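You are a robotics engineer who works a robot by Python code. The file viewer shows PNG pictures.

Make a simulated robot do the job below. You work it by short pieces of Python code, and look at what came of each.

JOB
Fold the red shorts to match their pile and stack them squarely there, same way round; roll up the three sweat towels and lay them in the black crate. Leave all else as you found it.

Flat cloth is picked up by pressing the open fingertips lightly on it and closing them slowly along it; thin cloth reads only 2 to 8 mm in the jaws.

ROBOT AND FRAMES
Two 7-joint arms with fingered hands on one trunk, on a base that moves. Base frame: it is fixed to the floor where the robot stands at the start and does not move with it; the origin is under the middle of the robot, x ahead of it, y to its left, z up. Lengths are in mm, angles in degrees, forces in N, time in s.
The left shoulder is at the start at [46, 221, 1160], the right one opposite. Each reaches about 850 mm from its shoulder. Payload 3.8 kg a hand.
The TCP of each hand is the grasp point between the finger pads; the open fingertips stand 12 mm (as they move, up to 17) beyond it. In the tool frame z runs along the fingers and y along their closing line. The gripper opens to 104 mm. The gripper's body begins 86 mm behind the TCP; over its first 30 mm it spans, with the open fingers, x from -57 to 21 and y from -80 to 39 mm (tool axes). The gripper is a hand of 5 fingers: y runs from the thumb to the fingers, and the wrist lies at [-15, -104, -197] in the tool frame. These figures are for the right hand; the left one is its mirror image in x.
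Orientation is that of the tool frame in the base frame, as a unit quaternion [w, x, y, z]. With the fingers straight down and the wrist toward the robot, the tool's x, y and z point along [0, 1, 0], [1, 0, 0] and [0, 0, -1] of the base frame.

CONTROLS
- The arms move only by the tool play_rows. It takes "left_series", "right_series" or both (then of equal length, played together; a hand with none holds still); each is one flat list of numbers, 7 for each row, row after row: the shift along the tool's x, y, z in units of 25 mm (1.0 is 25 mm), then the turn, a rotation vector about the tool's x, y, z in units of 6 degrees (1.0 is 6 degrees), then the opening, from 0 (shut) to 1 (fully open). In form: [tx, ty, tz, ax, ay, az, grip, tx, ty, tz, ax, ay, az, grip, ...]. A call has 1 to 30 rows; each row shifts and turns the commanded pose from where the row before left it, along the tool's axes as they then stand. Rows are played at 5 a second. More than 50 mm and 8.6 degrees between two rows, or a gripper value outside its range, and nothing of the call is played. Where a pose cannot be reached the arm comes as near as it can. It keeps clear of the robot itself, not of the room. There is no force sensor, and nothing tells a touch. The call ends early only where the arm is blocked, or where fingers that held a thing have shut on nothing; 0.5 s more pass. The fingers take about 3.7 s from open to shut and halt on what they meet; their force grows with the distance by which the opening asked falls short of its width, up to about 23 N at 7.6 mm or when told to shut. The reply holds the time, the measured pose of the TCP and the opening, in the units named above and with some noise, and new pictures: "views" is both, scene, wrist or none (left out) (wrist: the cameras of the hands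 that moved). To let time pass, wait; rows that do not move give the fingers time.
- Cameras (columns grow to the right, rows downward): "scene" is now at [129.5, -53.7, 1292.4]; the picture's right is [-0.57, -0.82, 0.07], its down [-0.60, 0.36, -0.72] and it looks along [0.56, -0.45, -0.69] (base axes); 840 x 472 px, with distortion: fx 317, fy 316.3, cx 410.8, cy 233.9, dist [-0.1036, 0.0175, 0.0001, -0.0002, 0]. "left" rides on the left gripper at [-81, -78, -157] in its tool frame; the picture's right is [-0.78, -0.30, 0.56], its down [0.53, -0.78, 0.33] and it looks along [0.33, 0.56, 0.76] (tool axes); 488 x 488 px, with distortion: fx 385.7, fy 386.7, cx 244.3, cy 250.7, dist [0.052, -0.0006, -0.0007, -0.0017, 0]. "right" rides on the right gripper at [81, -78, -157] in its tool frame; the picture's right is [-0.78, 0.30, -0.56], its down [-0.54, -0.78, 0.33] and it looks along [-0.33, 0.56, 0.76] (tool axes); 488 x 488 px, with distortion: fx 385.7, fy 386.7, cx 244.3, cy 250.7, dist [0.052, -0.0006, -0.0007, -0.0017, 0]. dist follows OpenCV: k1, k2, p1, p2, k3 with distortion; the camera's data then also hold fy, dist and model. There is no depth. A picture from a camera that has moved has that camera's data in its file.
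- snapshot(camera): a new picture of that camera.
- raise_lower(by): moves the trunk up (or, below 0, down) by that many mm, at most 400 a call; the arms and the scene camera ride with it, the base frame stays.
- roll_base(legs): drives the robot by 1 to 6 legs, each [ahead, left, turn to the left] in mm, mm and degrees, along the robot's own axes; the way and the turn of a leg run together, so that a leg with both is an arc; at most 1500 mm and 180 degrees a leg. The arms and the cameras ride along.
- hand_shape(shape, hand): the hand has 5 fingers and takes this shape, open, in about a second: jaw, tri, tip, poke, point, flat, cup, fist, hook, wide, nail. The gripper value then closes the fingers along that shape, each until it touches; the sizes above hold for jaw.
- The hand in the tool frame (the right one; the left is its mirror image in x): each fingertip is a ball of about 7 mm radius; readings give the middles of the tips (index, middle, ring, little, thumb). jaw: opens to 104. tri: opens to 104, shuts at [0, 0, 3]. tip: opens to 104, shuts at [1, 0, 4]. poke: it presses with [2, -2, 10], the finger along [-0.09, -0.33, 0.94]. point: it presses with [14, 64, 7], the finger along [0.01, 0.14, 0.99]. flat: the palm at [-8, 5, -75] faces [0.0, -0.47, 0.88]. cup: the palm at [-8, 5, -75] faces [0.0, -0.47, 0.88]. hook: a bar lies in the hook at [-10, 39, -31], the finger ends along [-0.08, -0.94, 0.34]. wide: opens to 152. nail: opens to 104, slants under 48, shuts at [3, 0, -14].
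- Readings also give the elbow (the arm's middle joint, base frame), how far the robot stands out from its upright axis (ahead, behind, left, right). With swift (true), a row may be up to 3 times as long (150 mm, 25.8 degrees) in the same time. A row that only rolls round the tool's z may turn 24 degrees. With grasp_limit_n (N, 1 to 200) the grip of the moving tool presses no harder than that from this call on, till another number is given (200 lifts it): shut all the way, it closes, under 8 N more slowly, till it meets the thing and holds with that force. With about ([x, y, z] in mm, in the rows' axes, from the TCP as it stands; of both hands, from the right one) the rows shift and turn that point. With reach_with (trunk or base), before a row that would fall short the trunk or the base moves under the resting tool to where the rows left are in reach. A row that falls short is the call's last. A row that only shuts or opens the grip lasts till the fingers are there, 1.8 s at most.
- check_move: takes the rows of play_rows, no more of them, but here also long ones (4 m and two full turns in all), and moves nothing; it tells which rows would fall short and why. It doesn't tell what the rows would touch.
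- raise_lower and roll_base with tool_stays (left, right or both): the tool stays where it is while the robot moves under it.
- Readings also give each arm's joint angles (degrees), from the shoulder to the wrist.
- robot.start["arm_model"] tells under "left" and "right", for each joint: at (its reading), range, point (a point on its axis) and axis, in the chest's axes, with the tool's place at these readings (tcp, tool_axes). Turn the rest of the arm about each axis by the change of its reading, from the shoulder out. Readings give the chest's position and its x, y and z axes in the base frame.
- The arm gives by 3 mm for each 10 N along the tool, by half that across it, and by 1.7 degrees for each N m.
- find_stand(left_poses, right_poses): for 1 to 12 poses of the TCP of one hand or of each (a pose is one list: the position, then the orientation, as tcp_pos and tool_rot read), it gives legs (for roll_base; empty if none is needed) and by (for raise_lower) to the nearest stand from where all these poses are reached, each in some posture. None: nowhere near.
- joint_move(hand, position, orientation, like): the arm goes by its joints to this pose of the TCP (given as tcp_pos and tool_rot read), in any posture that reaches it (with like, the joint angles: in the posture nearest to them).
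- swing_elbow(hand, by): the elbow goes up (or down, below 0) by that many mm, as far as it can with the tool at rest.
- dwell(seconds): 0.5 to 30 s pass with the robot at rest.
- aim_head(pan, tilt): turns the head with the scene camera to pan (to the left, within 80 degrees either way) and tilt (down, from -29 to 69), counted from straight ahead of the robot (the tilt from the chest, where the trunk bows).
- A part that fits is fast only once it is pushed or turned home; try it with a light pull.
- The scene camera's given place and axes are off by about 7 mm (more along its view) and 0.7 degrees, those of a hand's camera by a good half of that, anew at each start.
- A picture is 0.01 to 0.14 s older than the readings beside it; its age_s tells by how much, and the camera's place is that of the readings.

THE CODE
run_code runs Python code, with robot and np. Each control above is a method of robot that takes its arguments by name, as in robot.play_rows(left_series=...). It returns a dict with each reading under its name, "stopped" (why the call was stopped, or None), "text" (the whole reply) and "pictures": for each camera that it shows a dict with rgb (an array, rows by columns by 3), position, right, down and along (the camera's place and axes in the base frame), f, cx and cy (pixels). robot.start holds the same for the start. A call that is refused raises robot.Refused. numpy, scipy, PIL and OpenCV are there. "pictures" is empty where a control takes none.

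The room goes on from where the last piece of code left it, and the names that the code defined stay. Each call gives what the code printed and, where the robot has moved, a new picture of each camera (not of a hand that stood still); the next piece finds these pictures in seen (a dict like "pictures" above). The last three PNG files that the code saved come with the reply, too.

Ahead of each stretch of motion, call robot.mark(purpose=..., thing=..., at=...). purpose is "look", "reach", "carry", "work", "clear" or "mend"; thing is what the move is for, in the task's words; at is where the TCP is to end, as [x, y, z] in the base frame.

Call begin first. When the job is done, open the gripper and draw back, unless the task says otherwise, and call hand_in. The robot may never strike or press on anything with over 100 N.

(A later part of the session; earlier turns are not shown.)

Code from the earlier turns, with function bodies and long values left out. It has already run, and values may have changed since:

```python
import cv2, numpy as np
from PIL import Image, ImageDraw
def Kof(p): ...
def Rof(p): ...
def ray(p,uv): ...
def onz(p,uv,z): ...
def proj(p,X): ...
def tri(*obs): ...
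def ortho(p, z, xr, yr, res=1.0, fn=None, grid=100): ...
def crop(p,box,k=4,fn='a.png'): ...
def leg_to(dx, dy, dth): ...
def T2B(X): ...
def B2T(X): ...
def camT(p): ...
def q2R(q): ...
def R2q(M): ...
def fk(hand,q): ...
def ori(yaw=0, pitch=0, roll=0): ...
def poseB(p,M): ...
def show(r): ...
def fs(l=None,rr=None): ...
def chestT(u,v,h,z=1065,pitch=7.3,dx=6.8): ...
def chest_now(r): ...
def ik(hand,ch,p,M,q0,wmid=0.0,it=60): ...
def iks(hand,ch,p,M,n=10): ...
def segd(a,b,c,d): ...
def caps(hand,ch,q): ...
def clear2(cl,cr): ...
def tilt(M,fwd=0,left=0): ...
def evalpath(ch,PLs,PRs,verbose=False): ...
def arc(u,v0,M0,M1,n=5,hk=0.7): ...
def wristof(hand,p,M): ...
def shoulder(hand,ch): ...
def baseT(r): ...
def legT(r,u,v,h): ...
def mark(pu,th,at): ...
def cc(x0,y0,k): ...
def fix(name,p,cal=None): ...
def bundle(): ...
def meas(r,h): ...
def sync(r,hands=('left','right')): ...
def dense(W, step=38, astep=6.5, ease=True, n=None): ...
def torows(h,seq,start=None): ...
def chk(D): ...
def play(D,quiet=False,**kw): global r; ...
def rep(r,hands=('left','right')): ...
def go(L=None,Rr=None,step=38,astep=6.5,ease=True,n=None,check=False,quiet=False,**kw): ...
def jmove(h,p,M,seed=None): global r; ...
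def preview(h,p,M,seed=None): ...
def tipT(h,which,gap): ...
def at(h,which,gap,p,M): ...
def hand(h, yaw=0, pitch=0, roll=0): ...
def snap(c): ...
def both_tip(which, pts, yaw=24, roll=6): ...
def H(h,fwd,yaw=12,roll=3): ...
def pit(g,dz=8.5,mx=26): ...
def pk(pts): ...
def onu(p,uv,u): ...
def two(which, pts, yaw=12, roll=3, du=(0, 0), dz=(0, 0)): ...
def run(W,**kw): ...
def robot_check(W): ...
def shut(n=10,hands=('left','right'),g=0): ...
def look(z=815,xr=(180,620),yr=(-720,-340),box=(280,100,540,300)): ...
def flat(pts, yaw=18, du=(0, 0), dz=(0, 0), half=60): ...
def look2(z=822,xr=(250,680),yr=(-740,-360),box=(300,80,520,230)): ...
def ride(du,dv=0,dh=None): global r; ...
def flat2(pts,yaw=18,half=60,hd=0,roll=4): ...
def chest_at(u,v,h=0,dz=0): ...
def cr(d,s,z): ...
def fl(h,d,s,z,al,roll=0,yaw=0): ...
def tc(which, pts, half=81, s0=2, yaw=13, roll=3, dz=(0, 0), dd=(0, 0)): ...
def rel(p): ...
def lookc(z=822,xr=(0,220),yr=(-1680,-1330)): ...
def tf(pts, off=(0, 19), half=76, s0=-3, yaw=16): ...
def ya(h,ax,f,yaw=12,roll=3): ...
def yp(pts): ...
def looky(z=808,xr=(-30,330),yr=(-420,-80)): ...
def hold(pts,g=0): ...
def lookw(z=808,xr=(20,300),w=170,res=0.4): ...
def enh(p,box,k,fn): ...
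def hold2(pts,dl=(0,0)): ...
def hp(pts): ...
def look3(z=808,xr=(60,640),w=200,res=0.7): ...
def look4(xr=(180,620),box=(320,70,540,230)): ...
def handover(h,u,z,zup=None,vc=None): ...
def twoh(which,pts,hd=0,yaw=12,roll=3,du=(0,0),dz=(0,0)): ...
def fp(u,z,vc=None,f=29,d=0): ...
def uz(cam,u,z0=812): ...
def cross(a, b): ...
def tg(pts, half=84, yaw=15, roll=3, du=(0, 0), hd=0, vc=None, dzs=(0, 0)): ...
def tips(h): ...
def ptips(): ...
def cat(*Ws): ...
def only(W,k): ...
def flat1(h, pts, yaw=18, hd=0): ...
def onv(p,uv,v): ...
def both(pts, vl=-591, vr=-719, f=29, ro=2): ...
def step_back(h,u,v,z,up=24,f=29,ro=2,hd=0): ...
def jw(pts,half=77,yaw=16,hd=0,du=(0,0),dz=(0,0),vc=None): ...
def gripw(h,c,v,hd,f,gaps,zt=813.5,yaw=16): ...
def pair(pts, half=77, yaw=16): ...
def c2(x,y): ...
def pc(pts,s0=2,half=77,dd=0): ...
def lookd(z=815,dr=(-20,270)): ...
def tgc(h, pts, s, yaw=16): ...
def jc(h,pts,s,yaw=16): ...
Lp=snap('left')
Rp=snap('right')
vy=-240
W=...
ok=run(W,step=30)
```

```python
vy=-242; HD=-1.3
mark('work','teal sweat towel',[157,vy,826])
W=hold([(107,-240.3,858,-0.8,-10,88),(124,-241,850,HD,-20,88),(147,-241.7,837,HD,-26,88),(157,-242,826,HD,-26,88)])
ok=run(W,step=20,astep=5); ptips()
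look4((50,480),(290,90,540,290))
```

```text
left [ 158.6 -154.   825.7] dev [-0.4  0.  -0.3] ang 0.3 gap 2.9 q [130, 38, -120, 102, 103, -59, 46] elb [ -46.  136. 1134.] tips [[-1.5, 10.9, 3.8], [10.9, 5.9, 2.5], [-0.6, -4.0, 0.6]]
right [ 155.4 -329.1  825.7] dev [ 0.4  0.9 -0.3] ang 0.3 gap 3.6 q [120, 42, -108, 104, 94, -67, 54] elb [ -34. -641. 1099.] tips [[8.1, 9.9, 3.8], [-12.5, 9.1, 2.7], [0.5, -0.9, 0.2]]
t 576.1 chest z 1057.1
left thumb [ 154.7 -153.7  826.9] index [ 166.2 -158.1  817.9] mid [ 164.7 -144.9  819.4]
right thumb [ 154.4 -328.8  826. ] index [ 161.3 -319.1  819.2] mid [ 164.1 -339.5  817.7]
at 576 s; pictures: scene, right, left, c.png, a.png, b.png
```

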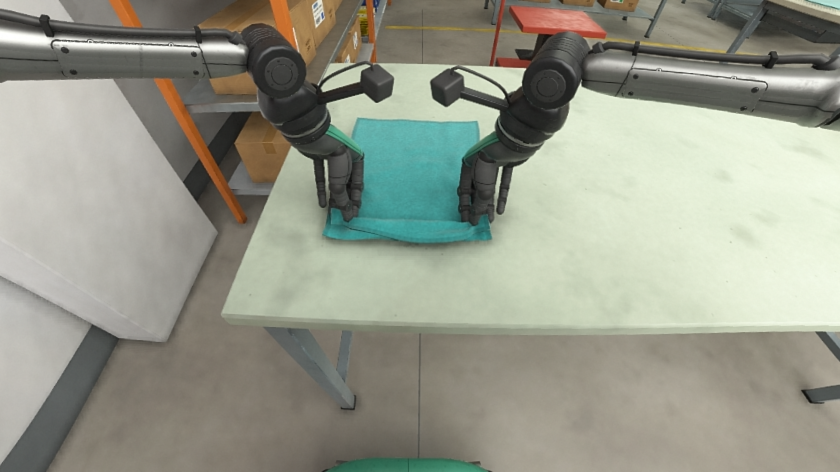

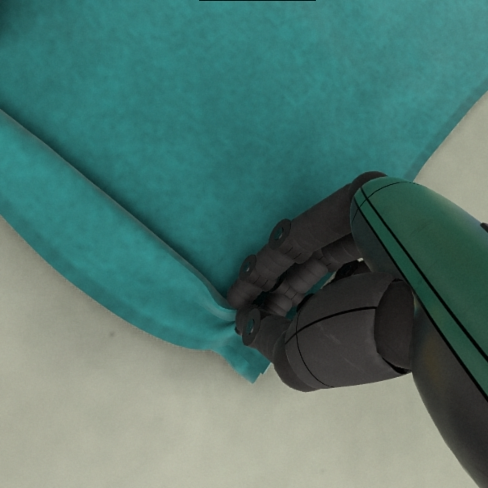

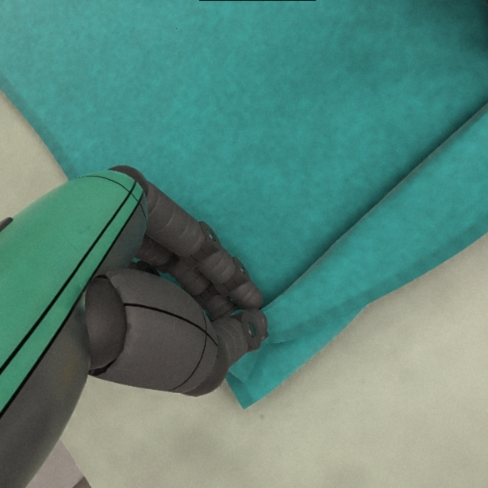

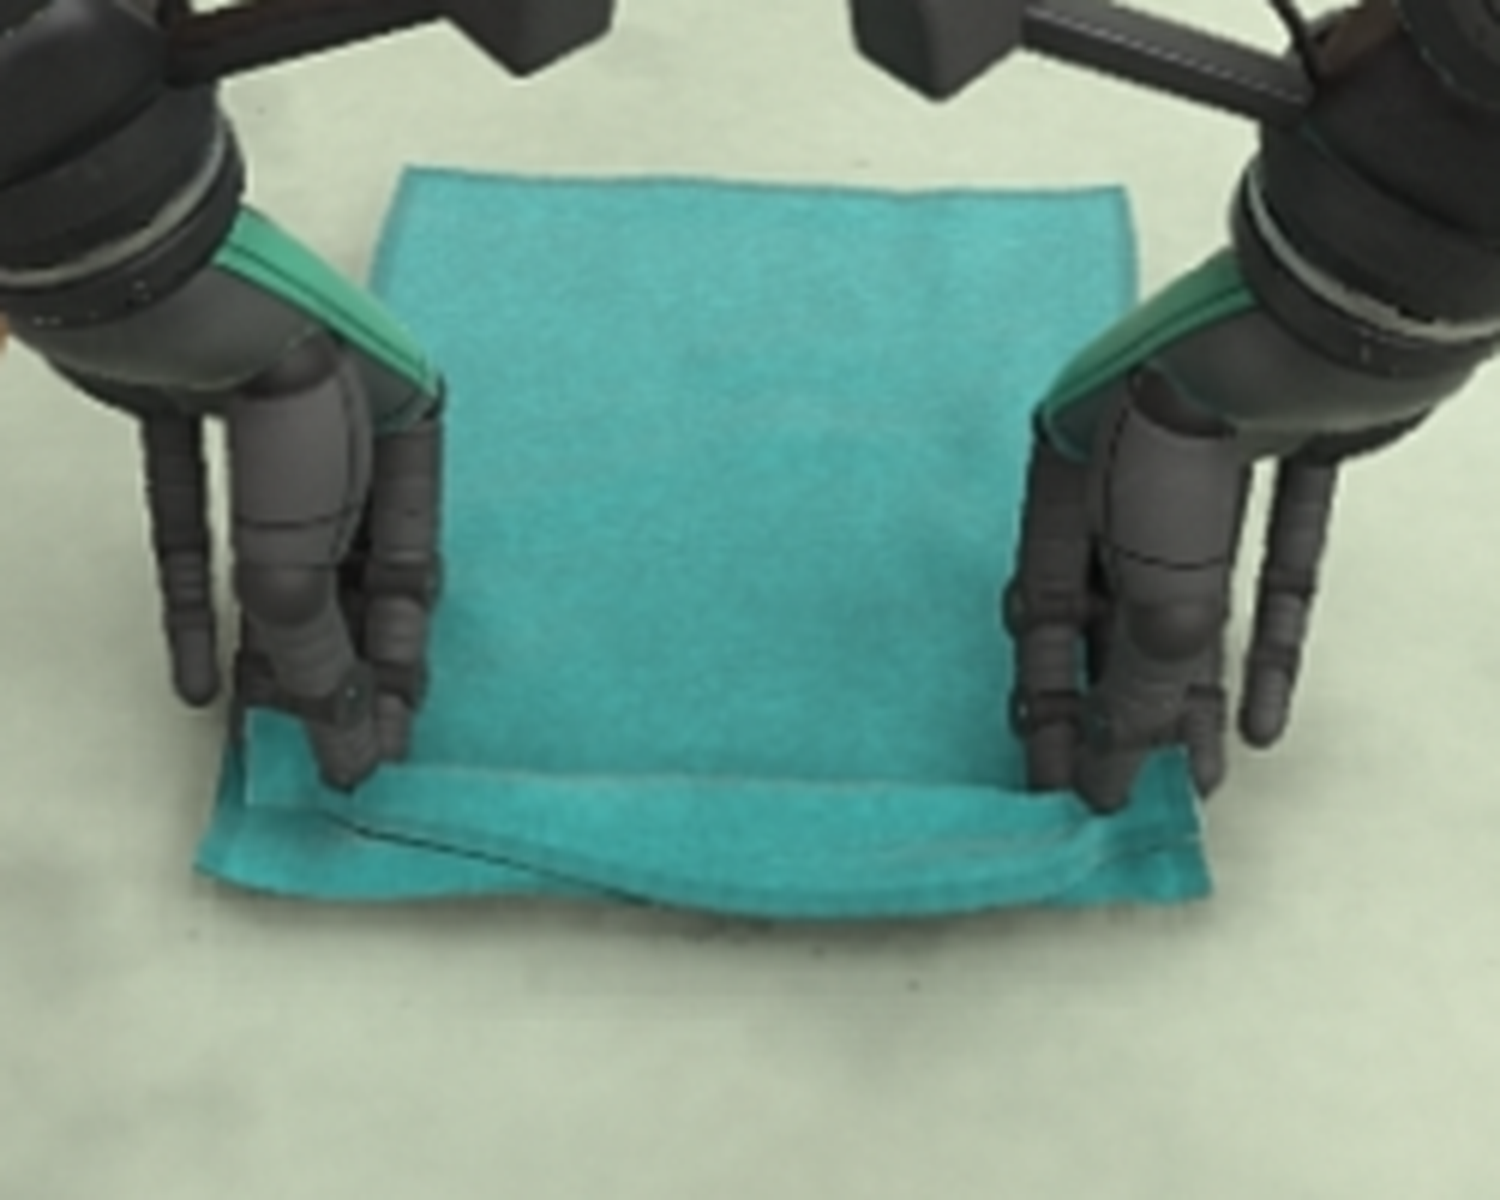

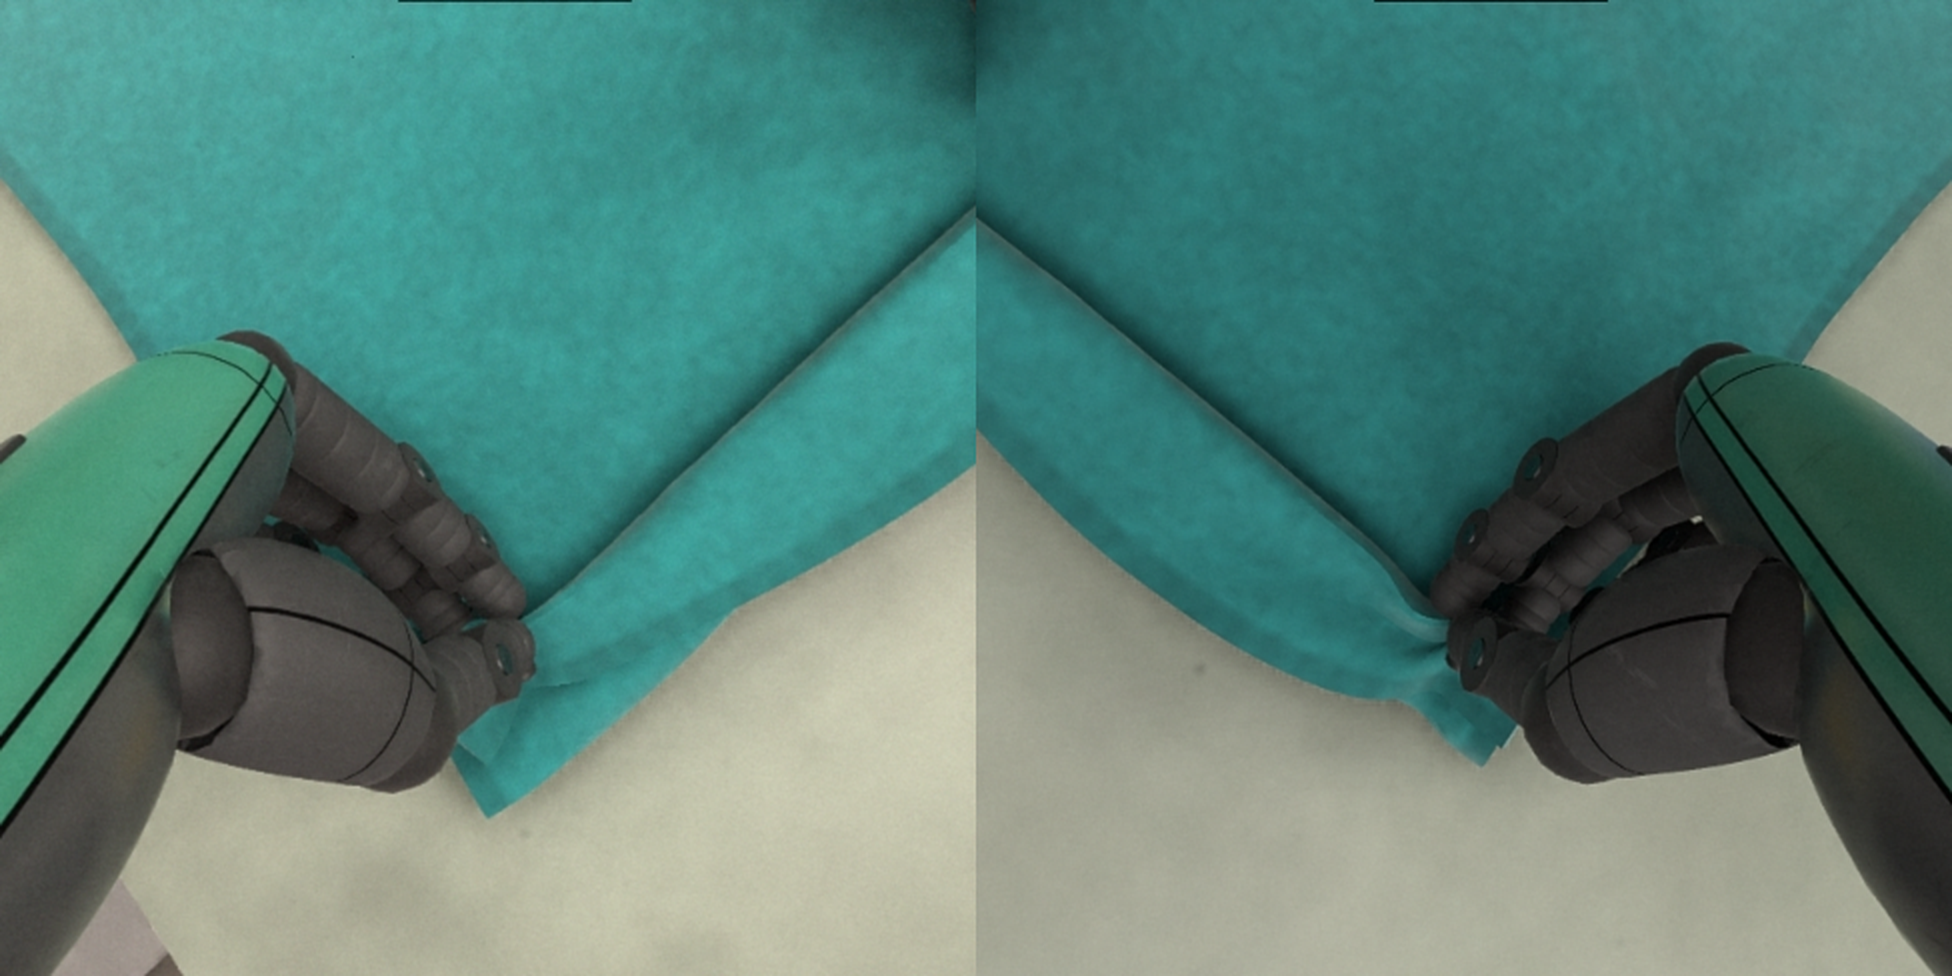

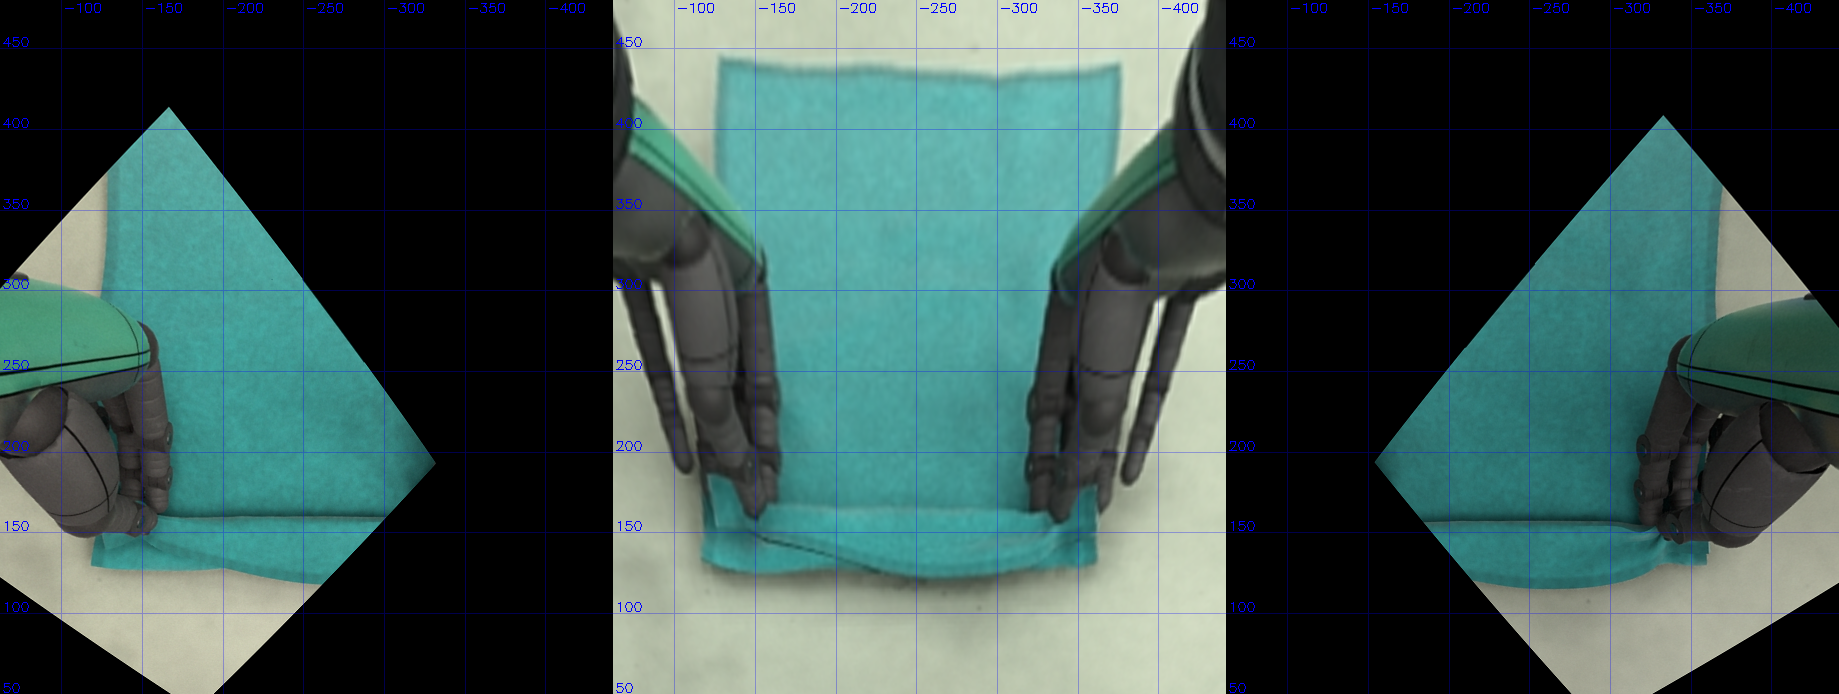

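```python
mark('work','teal sweat towel',[172,vy,828])
W=twoh('thumb',[(149,vy,89,830,-21,16),(143,vy,90,829,-10,30),(146,vy,91,825,0,36)],hd=HD)
ok=run(W,step=20,astep=5); ptips()
look4((50,330),(290,120,540,280))
```

```text
left [ 171.8 -156.5  828.9] dev [-0.6  0.1  0.8] ang 0.3 gap 33.8 q [135, 45, -126, 121, 64, -48, 75] elb [ -72.  163. 1144.] tips [[-6.5, 24.3, 3.6], [11.3, 25.6, 3.7], [0.5, -26.5, 3.0]]
right [ 168.5 -328.   828.1] dev [-0.   0.5  0. ] ang 0.1 gap 34.2 q [124, 48, -114, 122, 59, -59, 77] elb [ -57. -666. 1106.] tips [[6.1, 25.5, 4.7], [-11.3, 25.3, 4.0], [0.0, -25.0, 3.1]]
t 578.5 chest z 1057.0
left thumb [ 146.1 -150.1  825.9] index [ 193.9 -168.6  825.7] mid [ 199.3 -151.6  824.5]
right thumb [ 143.9 -332.5  825. ] index [ 192.4 -317.   823.8] mid [ 195.4 -334.2  823.5]
at 579 s; pictures: scene, right, left, c.png, a.png, b.png
```

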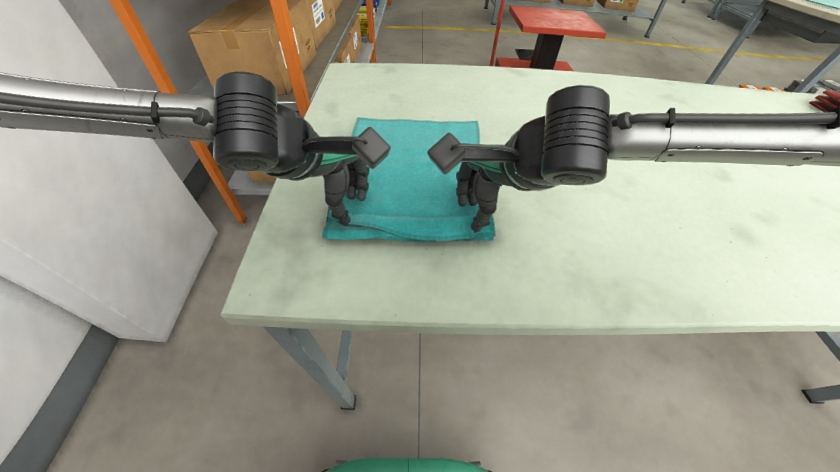

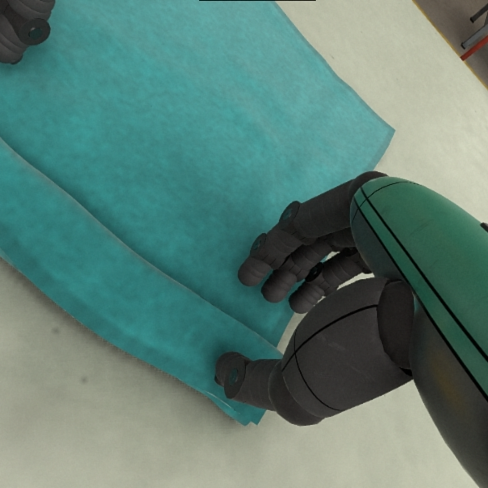

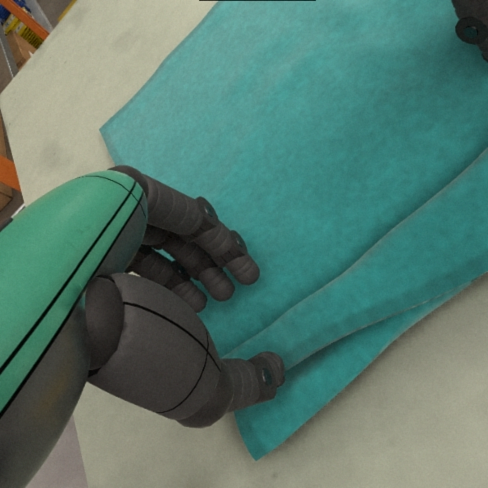

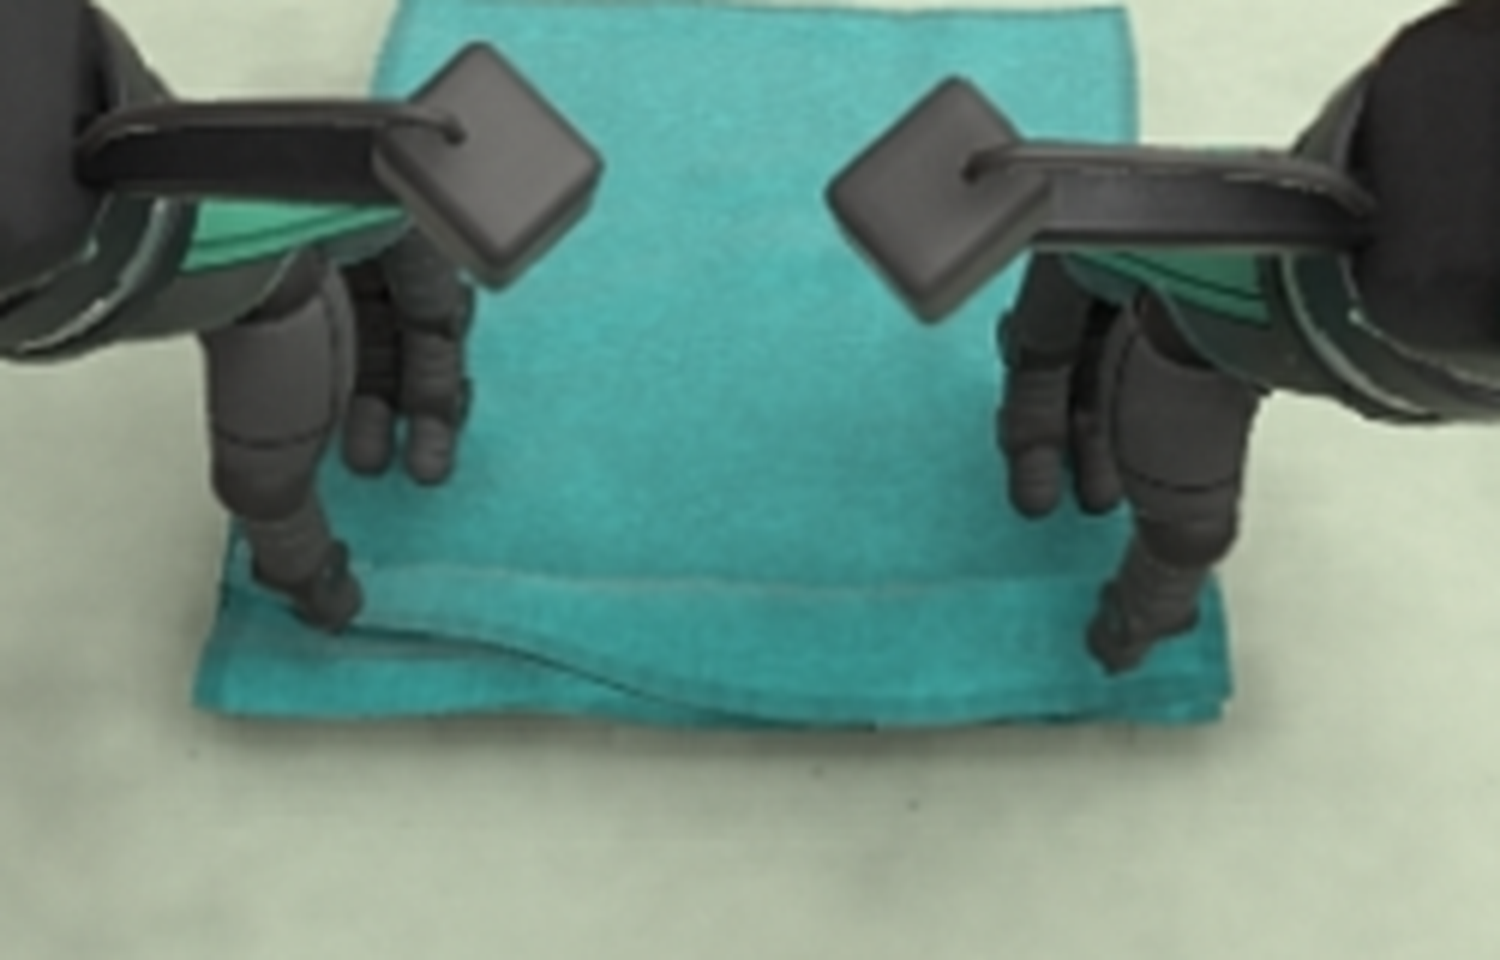

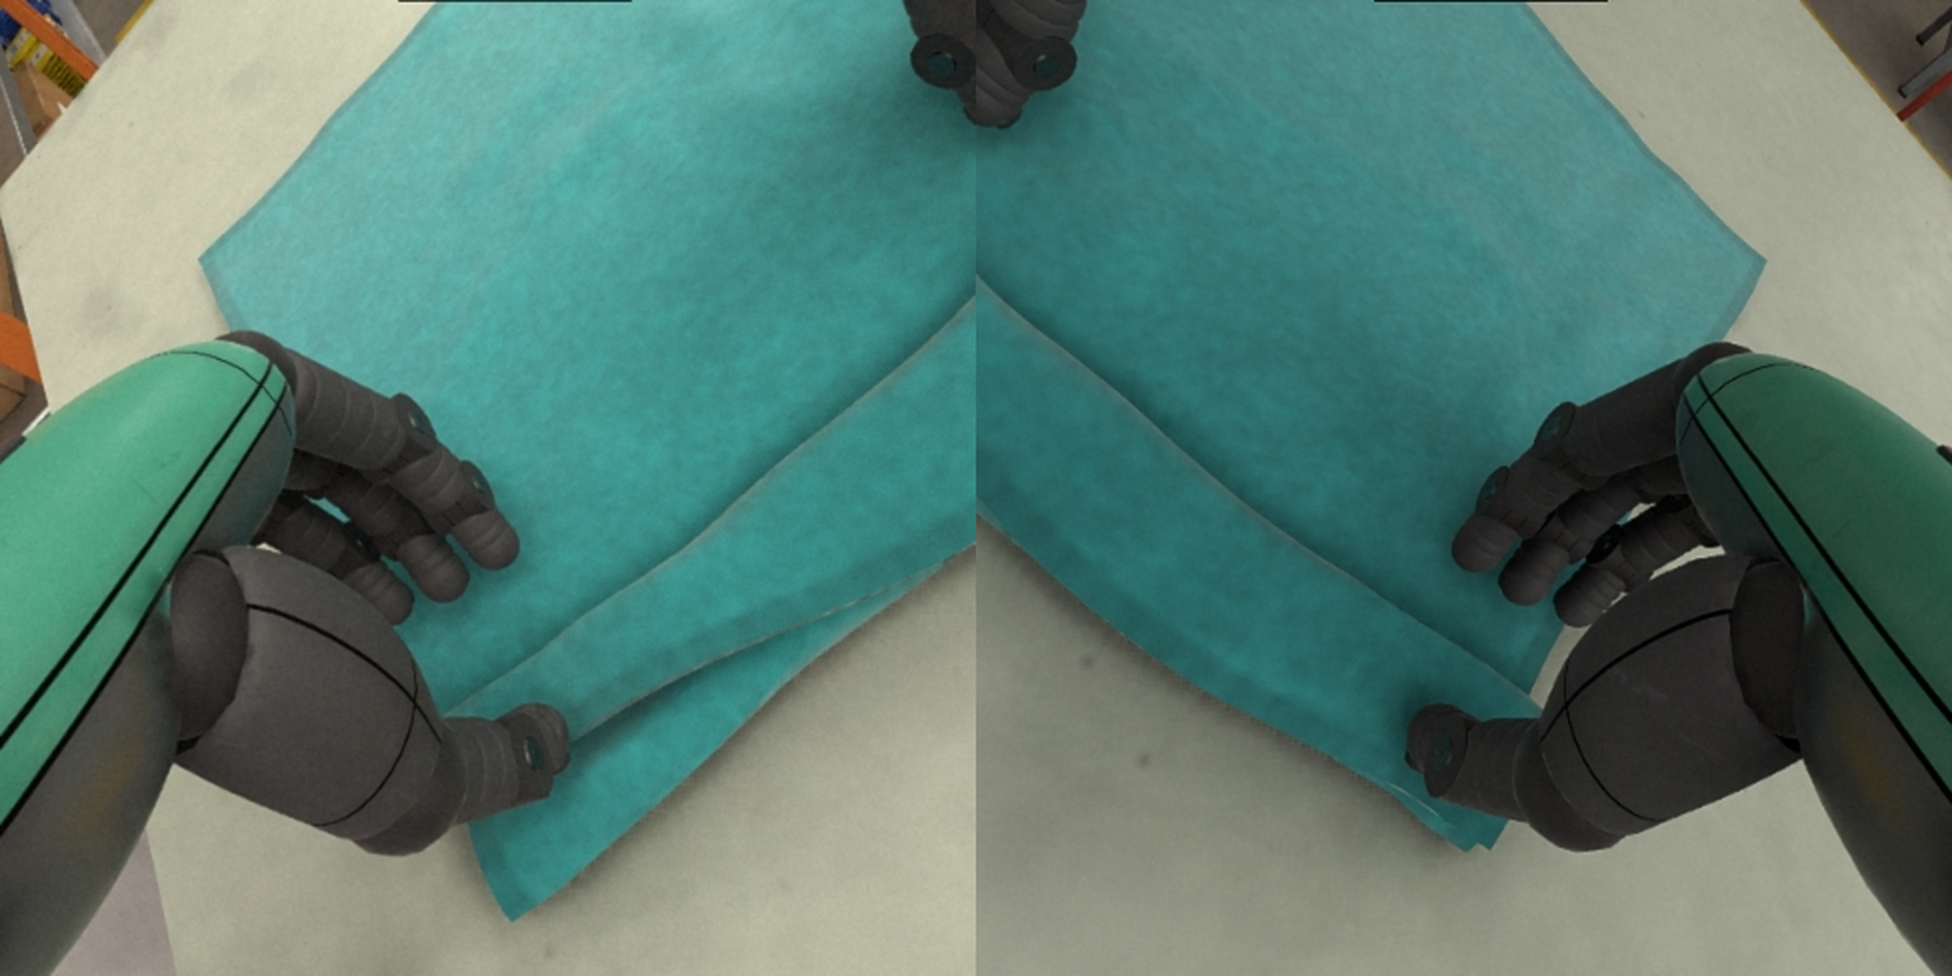

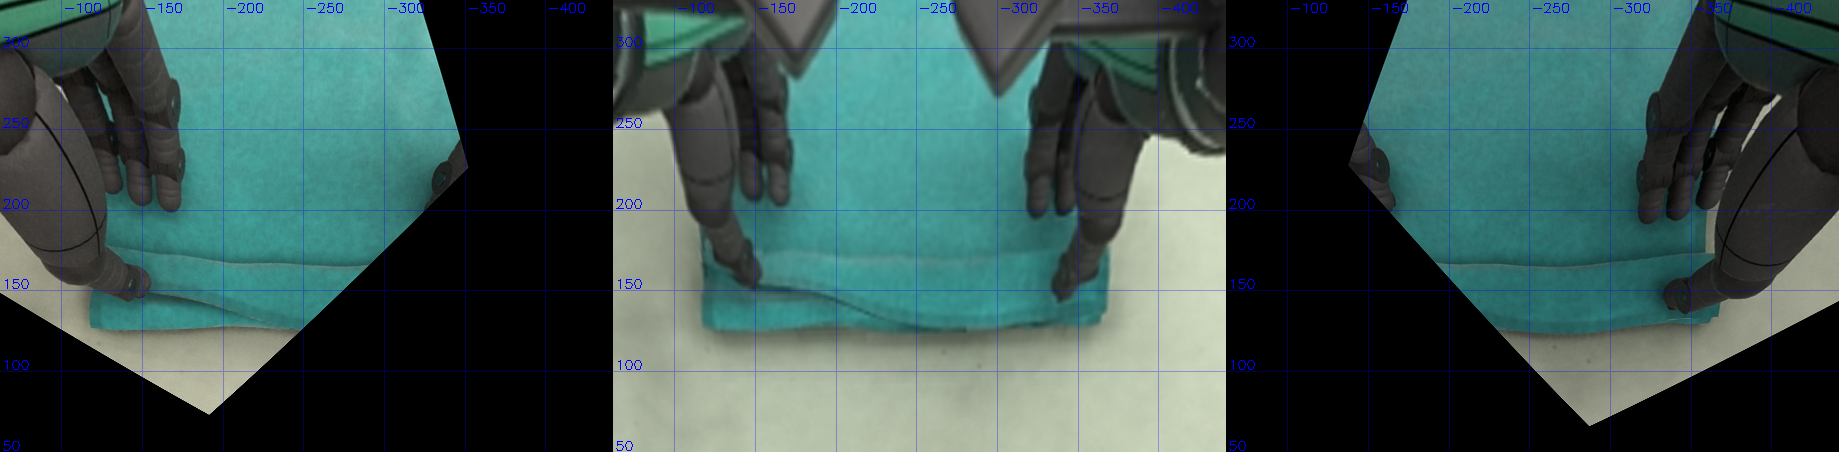

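```python
mark('work','teal sweat towel',[228,vy,834])
W=twoh('thumb',[(152,vy,91,823,2,36),(168,vy-0.5,91,822,6,38),(186,vy-1,91,821.5,9,42),(199,vy-1,91,822,11,42)],hd=HD)
ok=run(W,step=16,astep=5); ptips()
look4((50,330),(290,120,540,280))
```

```text
left [ 227.2 -157.3  830.5] dev [-0.   1.   0.2] ang 0.3 gap 40.3 q [130, 43, -125, 116, 46, -46, 83] elb [ -59.  157. 1128.] tips [[-5.4, 27.7, 3.7], [11.0, 28.2, 4.1], [0.2, -29.6, 3.6]]
right [ 223.  -328.3  830.9] dev [-0.4  0.6  0.6] ang 0.3 gap 41.0 q [122, 46, -115, 118, 45, -55, 82] elb [ -48. -657. 1099.] tips [[5.7, 27.6, 4.4], [-10.2, 27.7, 4.8], [0.0, -29.3, 3.0]]
t 580.0 chest z 1057.0
left thumb [ 199.6 -150.5  821.4] index [ 253.  -169.1  832.1] mid [ 257.5 -153.3  831.5]
right thumb [ 195.3 -333.7  822.6] index [ 249.3 -317.3  831.7] mid [ 252.6 -332.8  831.1]
at 580 s; pictures: scene, right, left, c.png, a.png, b.png
```

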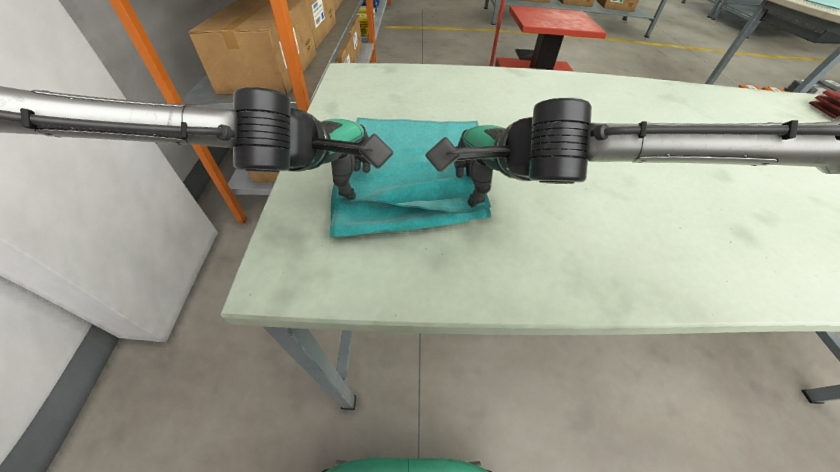

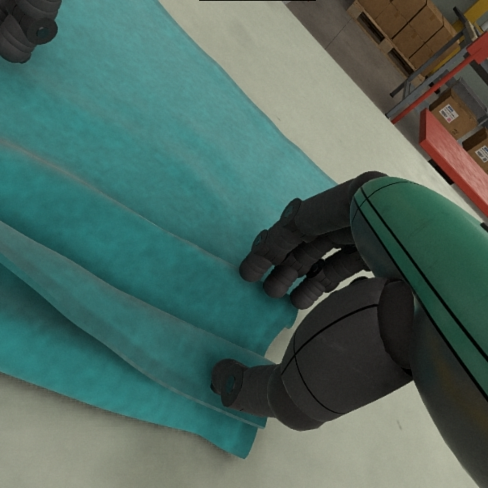

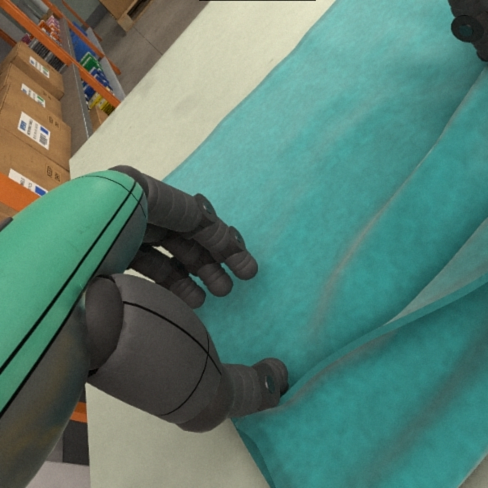

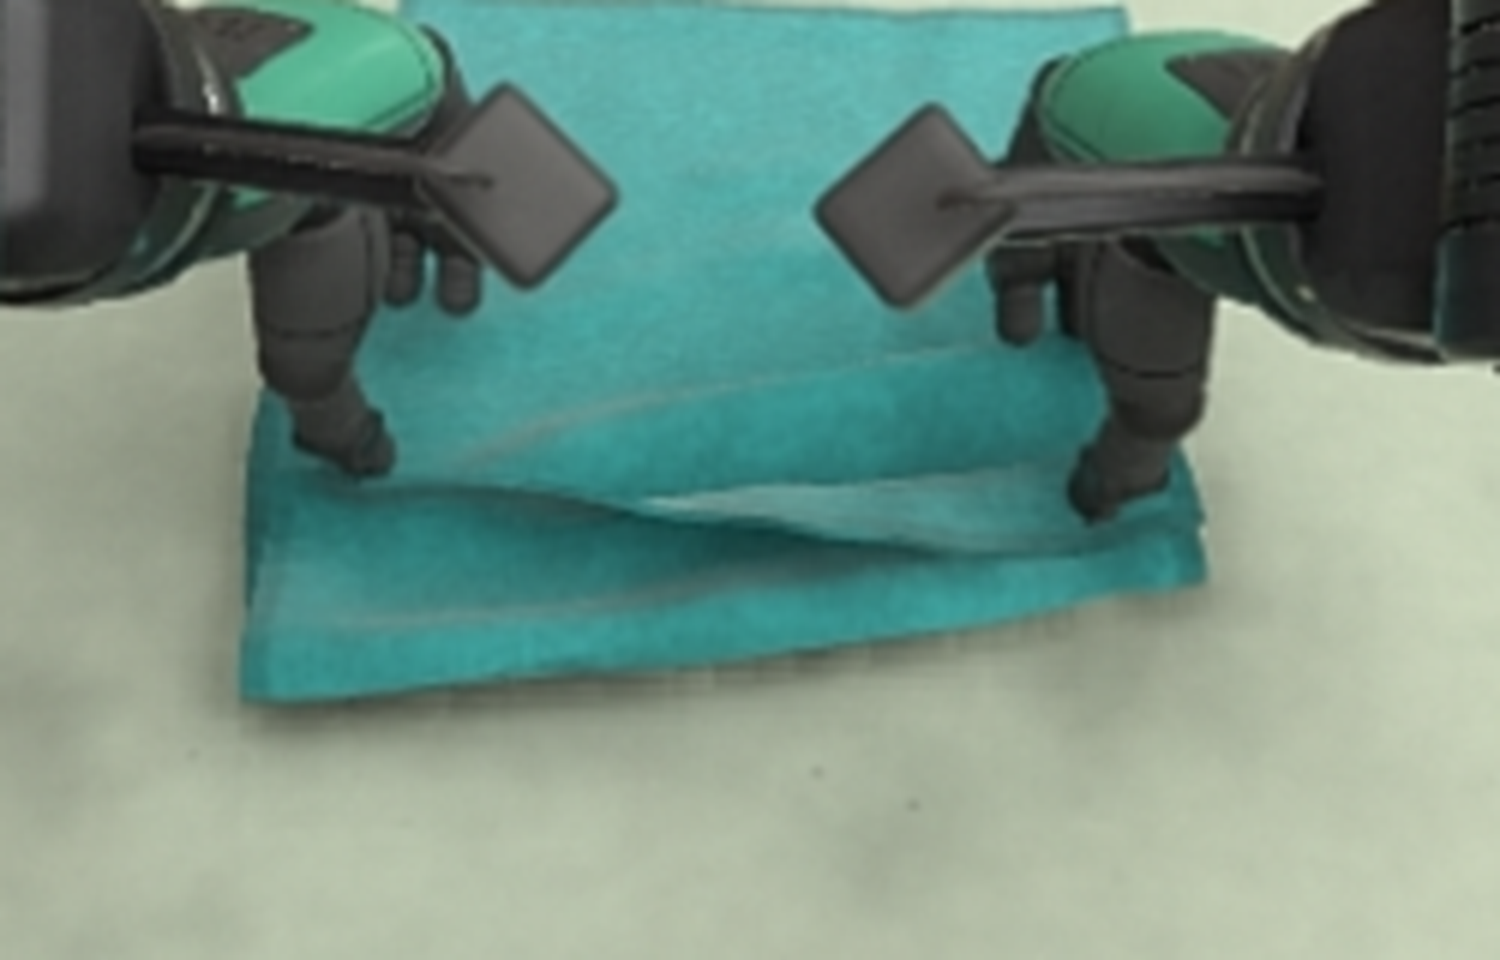

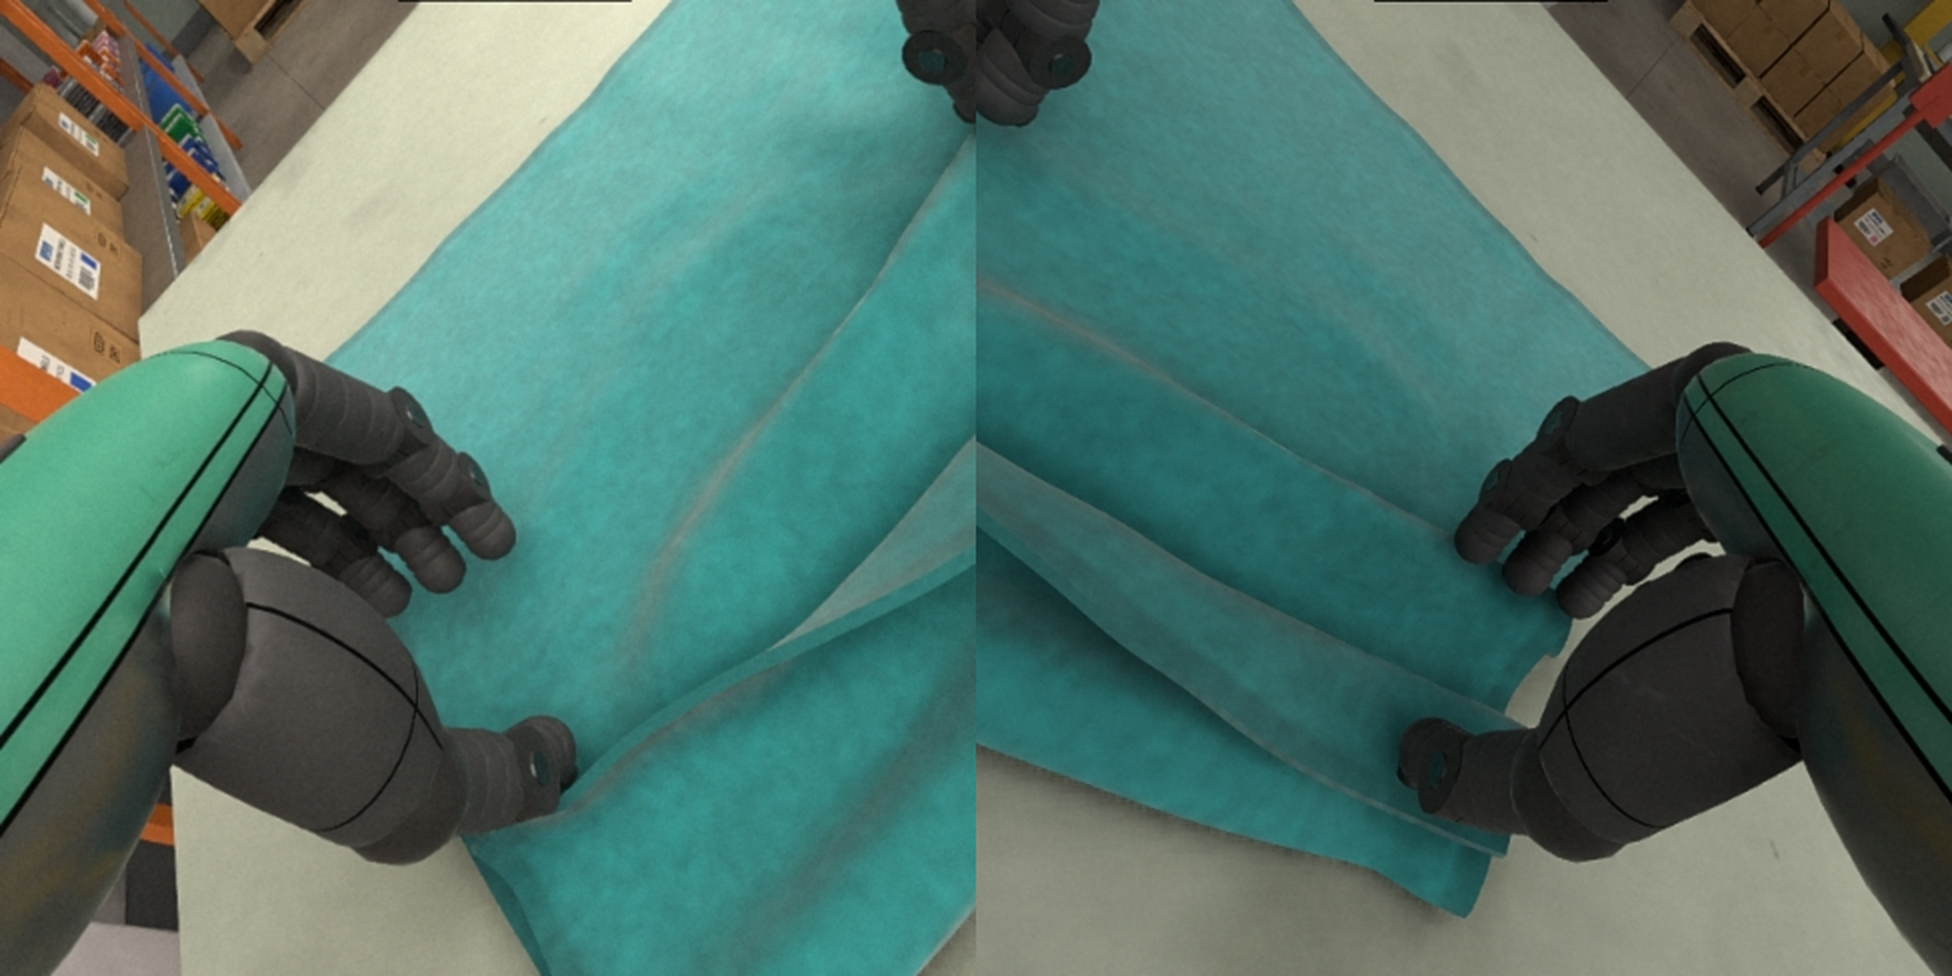

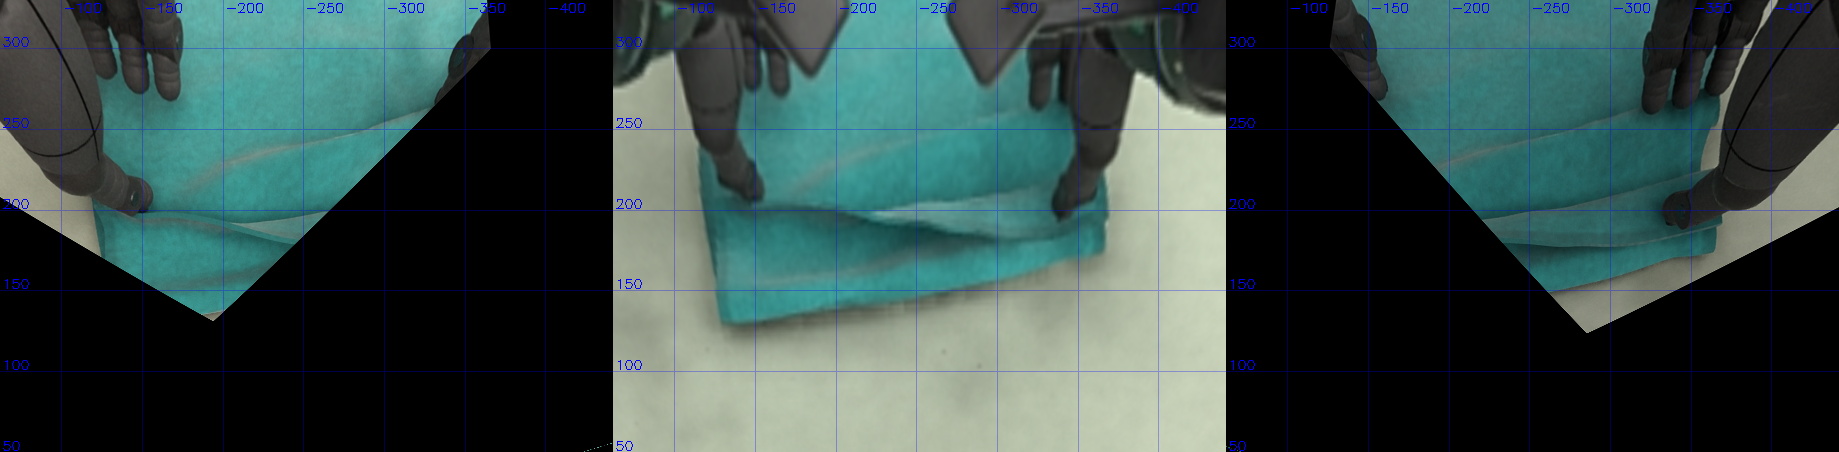

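```python
Lp=snap('left'); Rp=snap('right'); S_=snap('scene')
crop(Lp,(200,240,488,488),5,'a.png'); crop(Rp,(0,200,340,488),4,'b.png'); crop(S_,(320,170,420,245),14,'c.png')
```

```text
at 580 s; pictures: a.png, b.png, c.png
```

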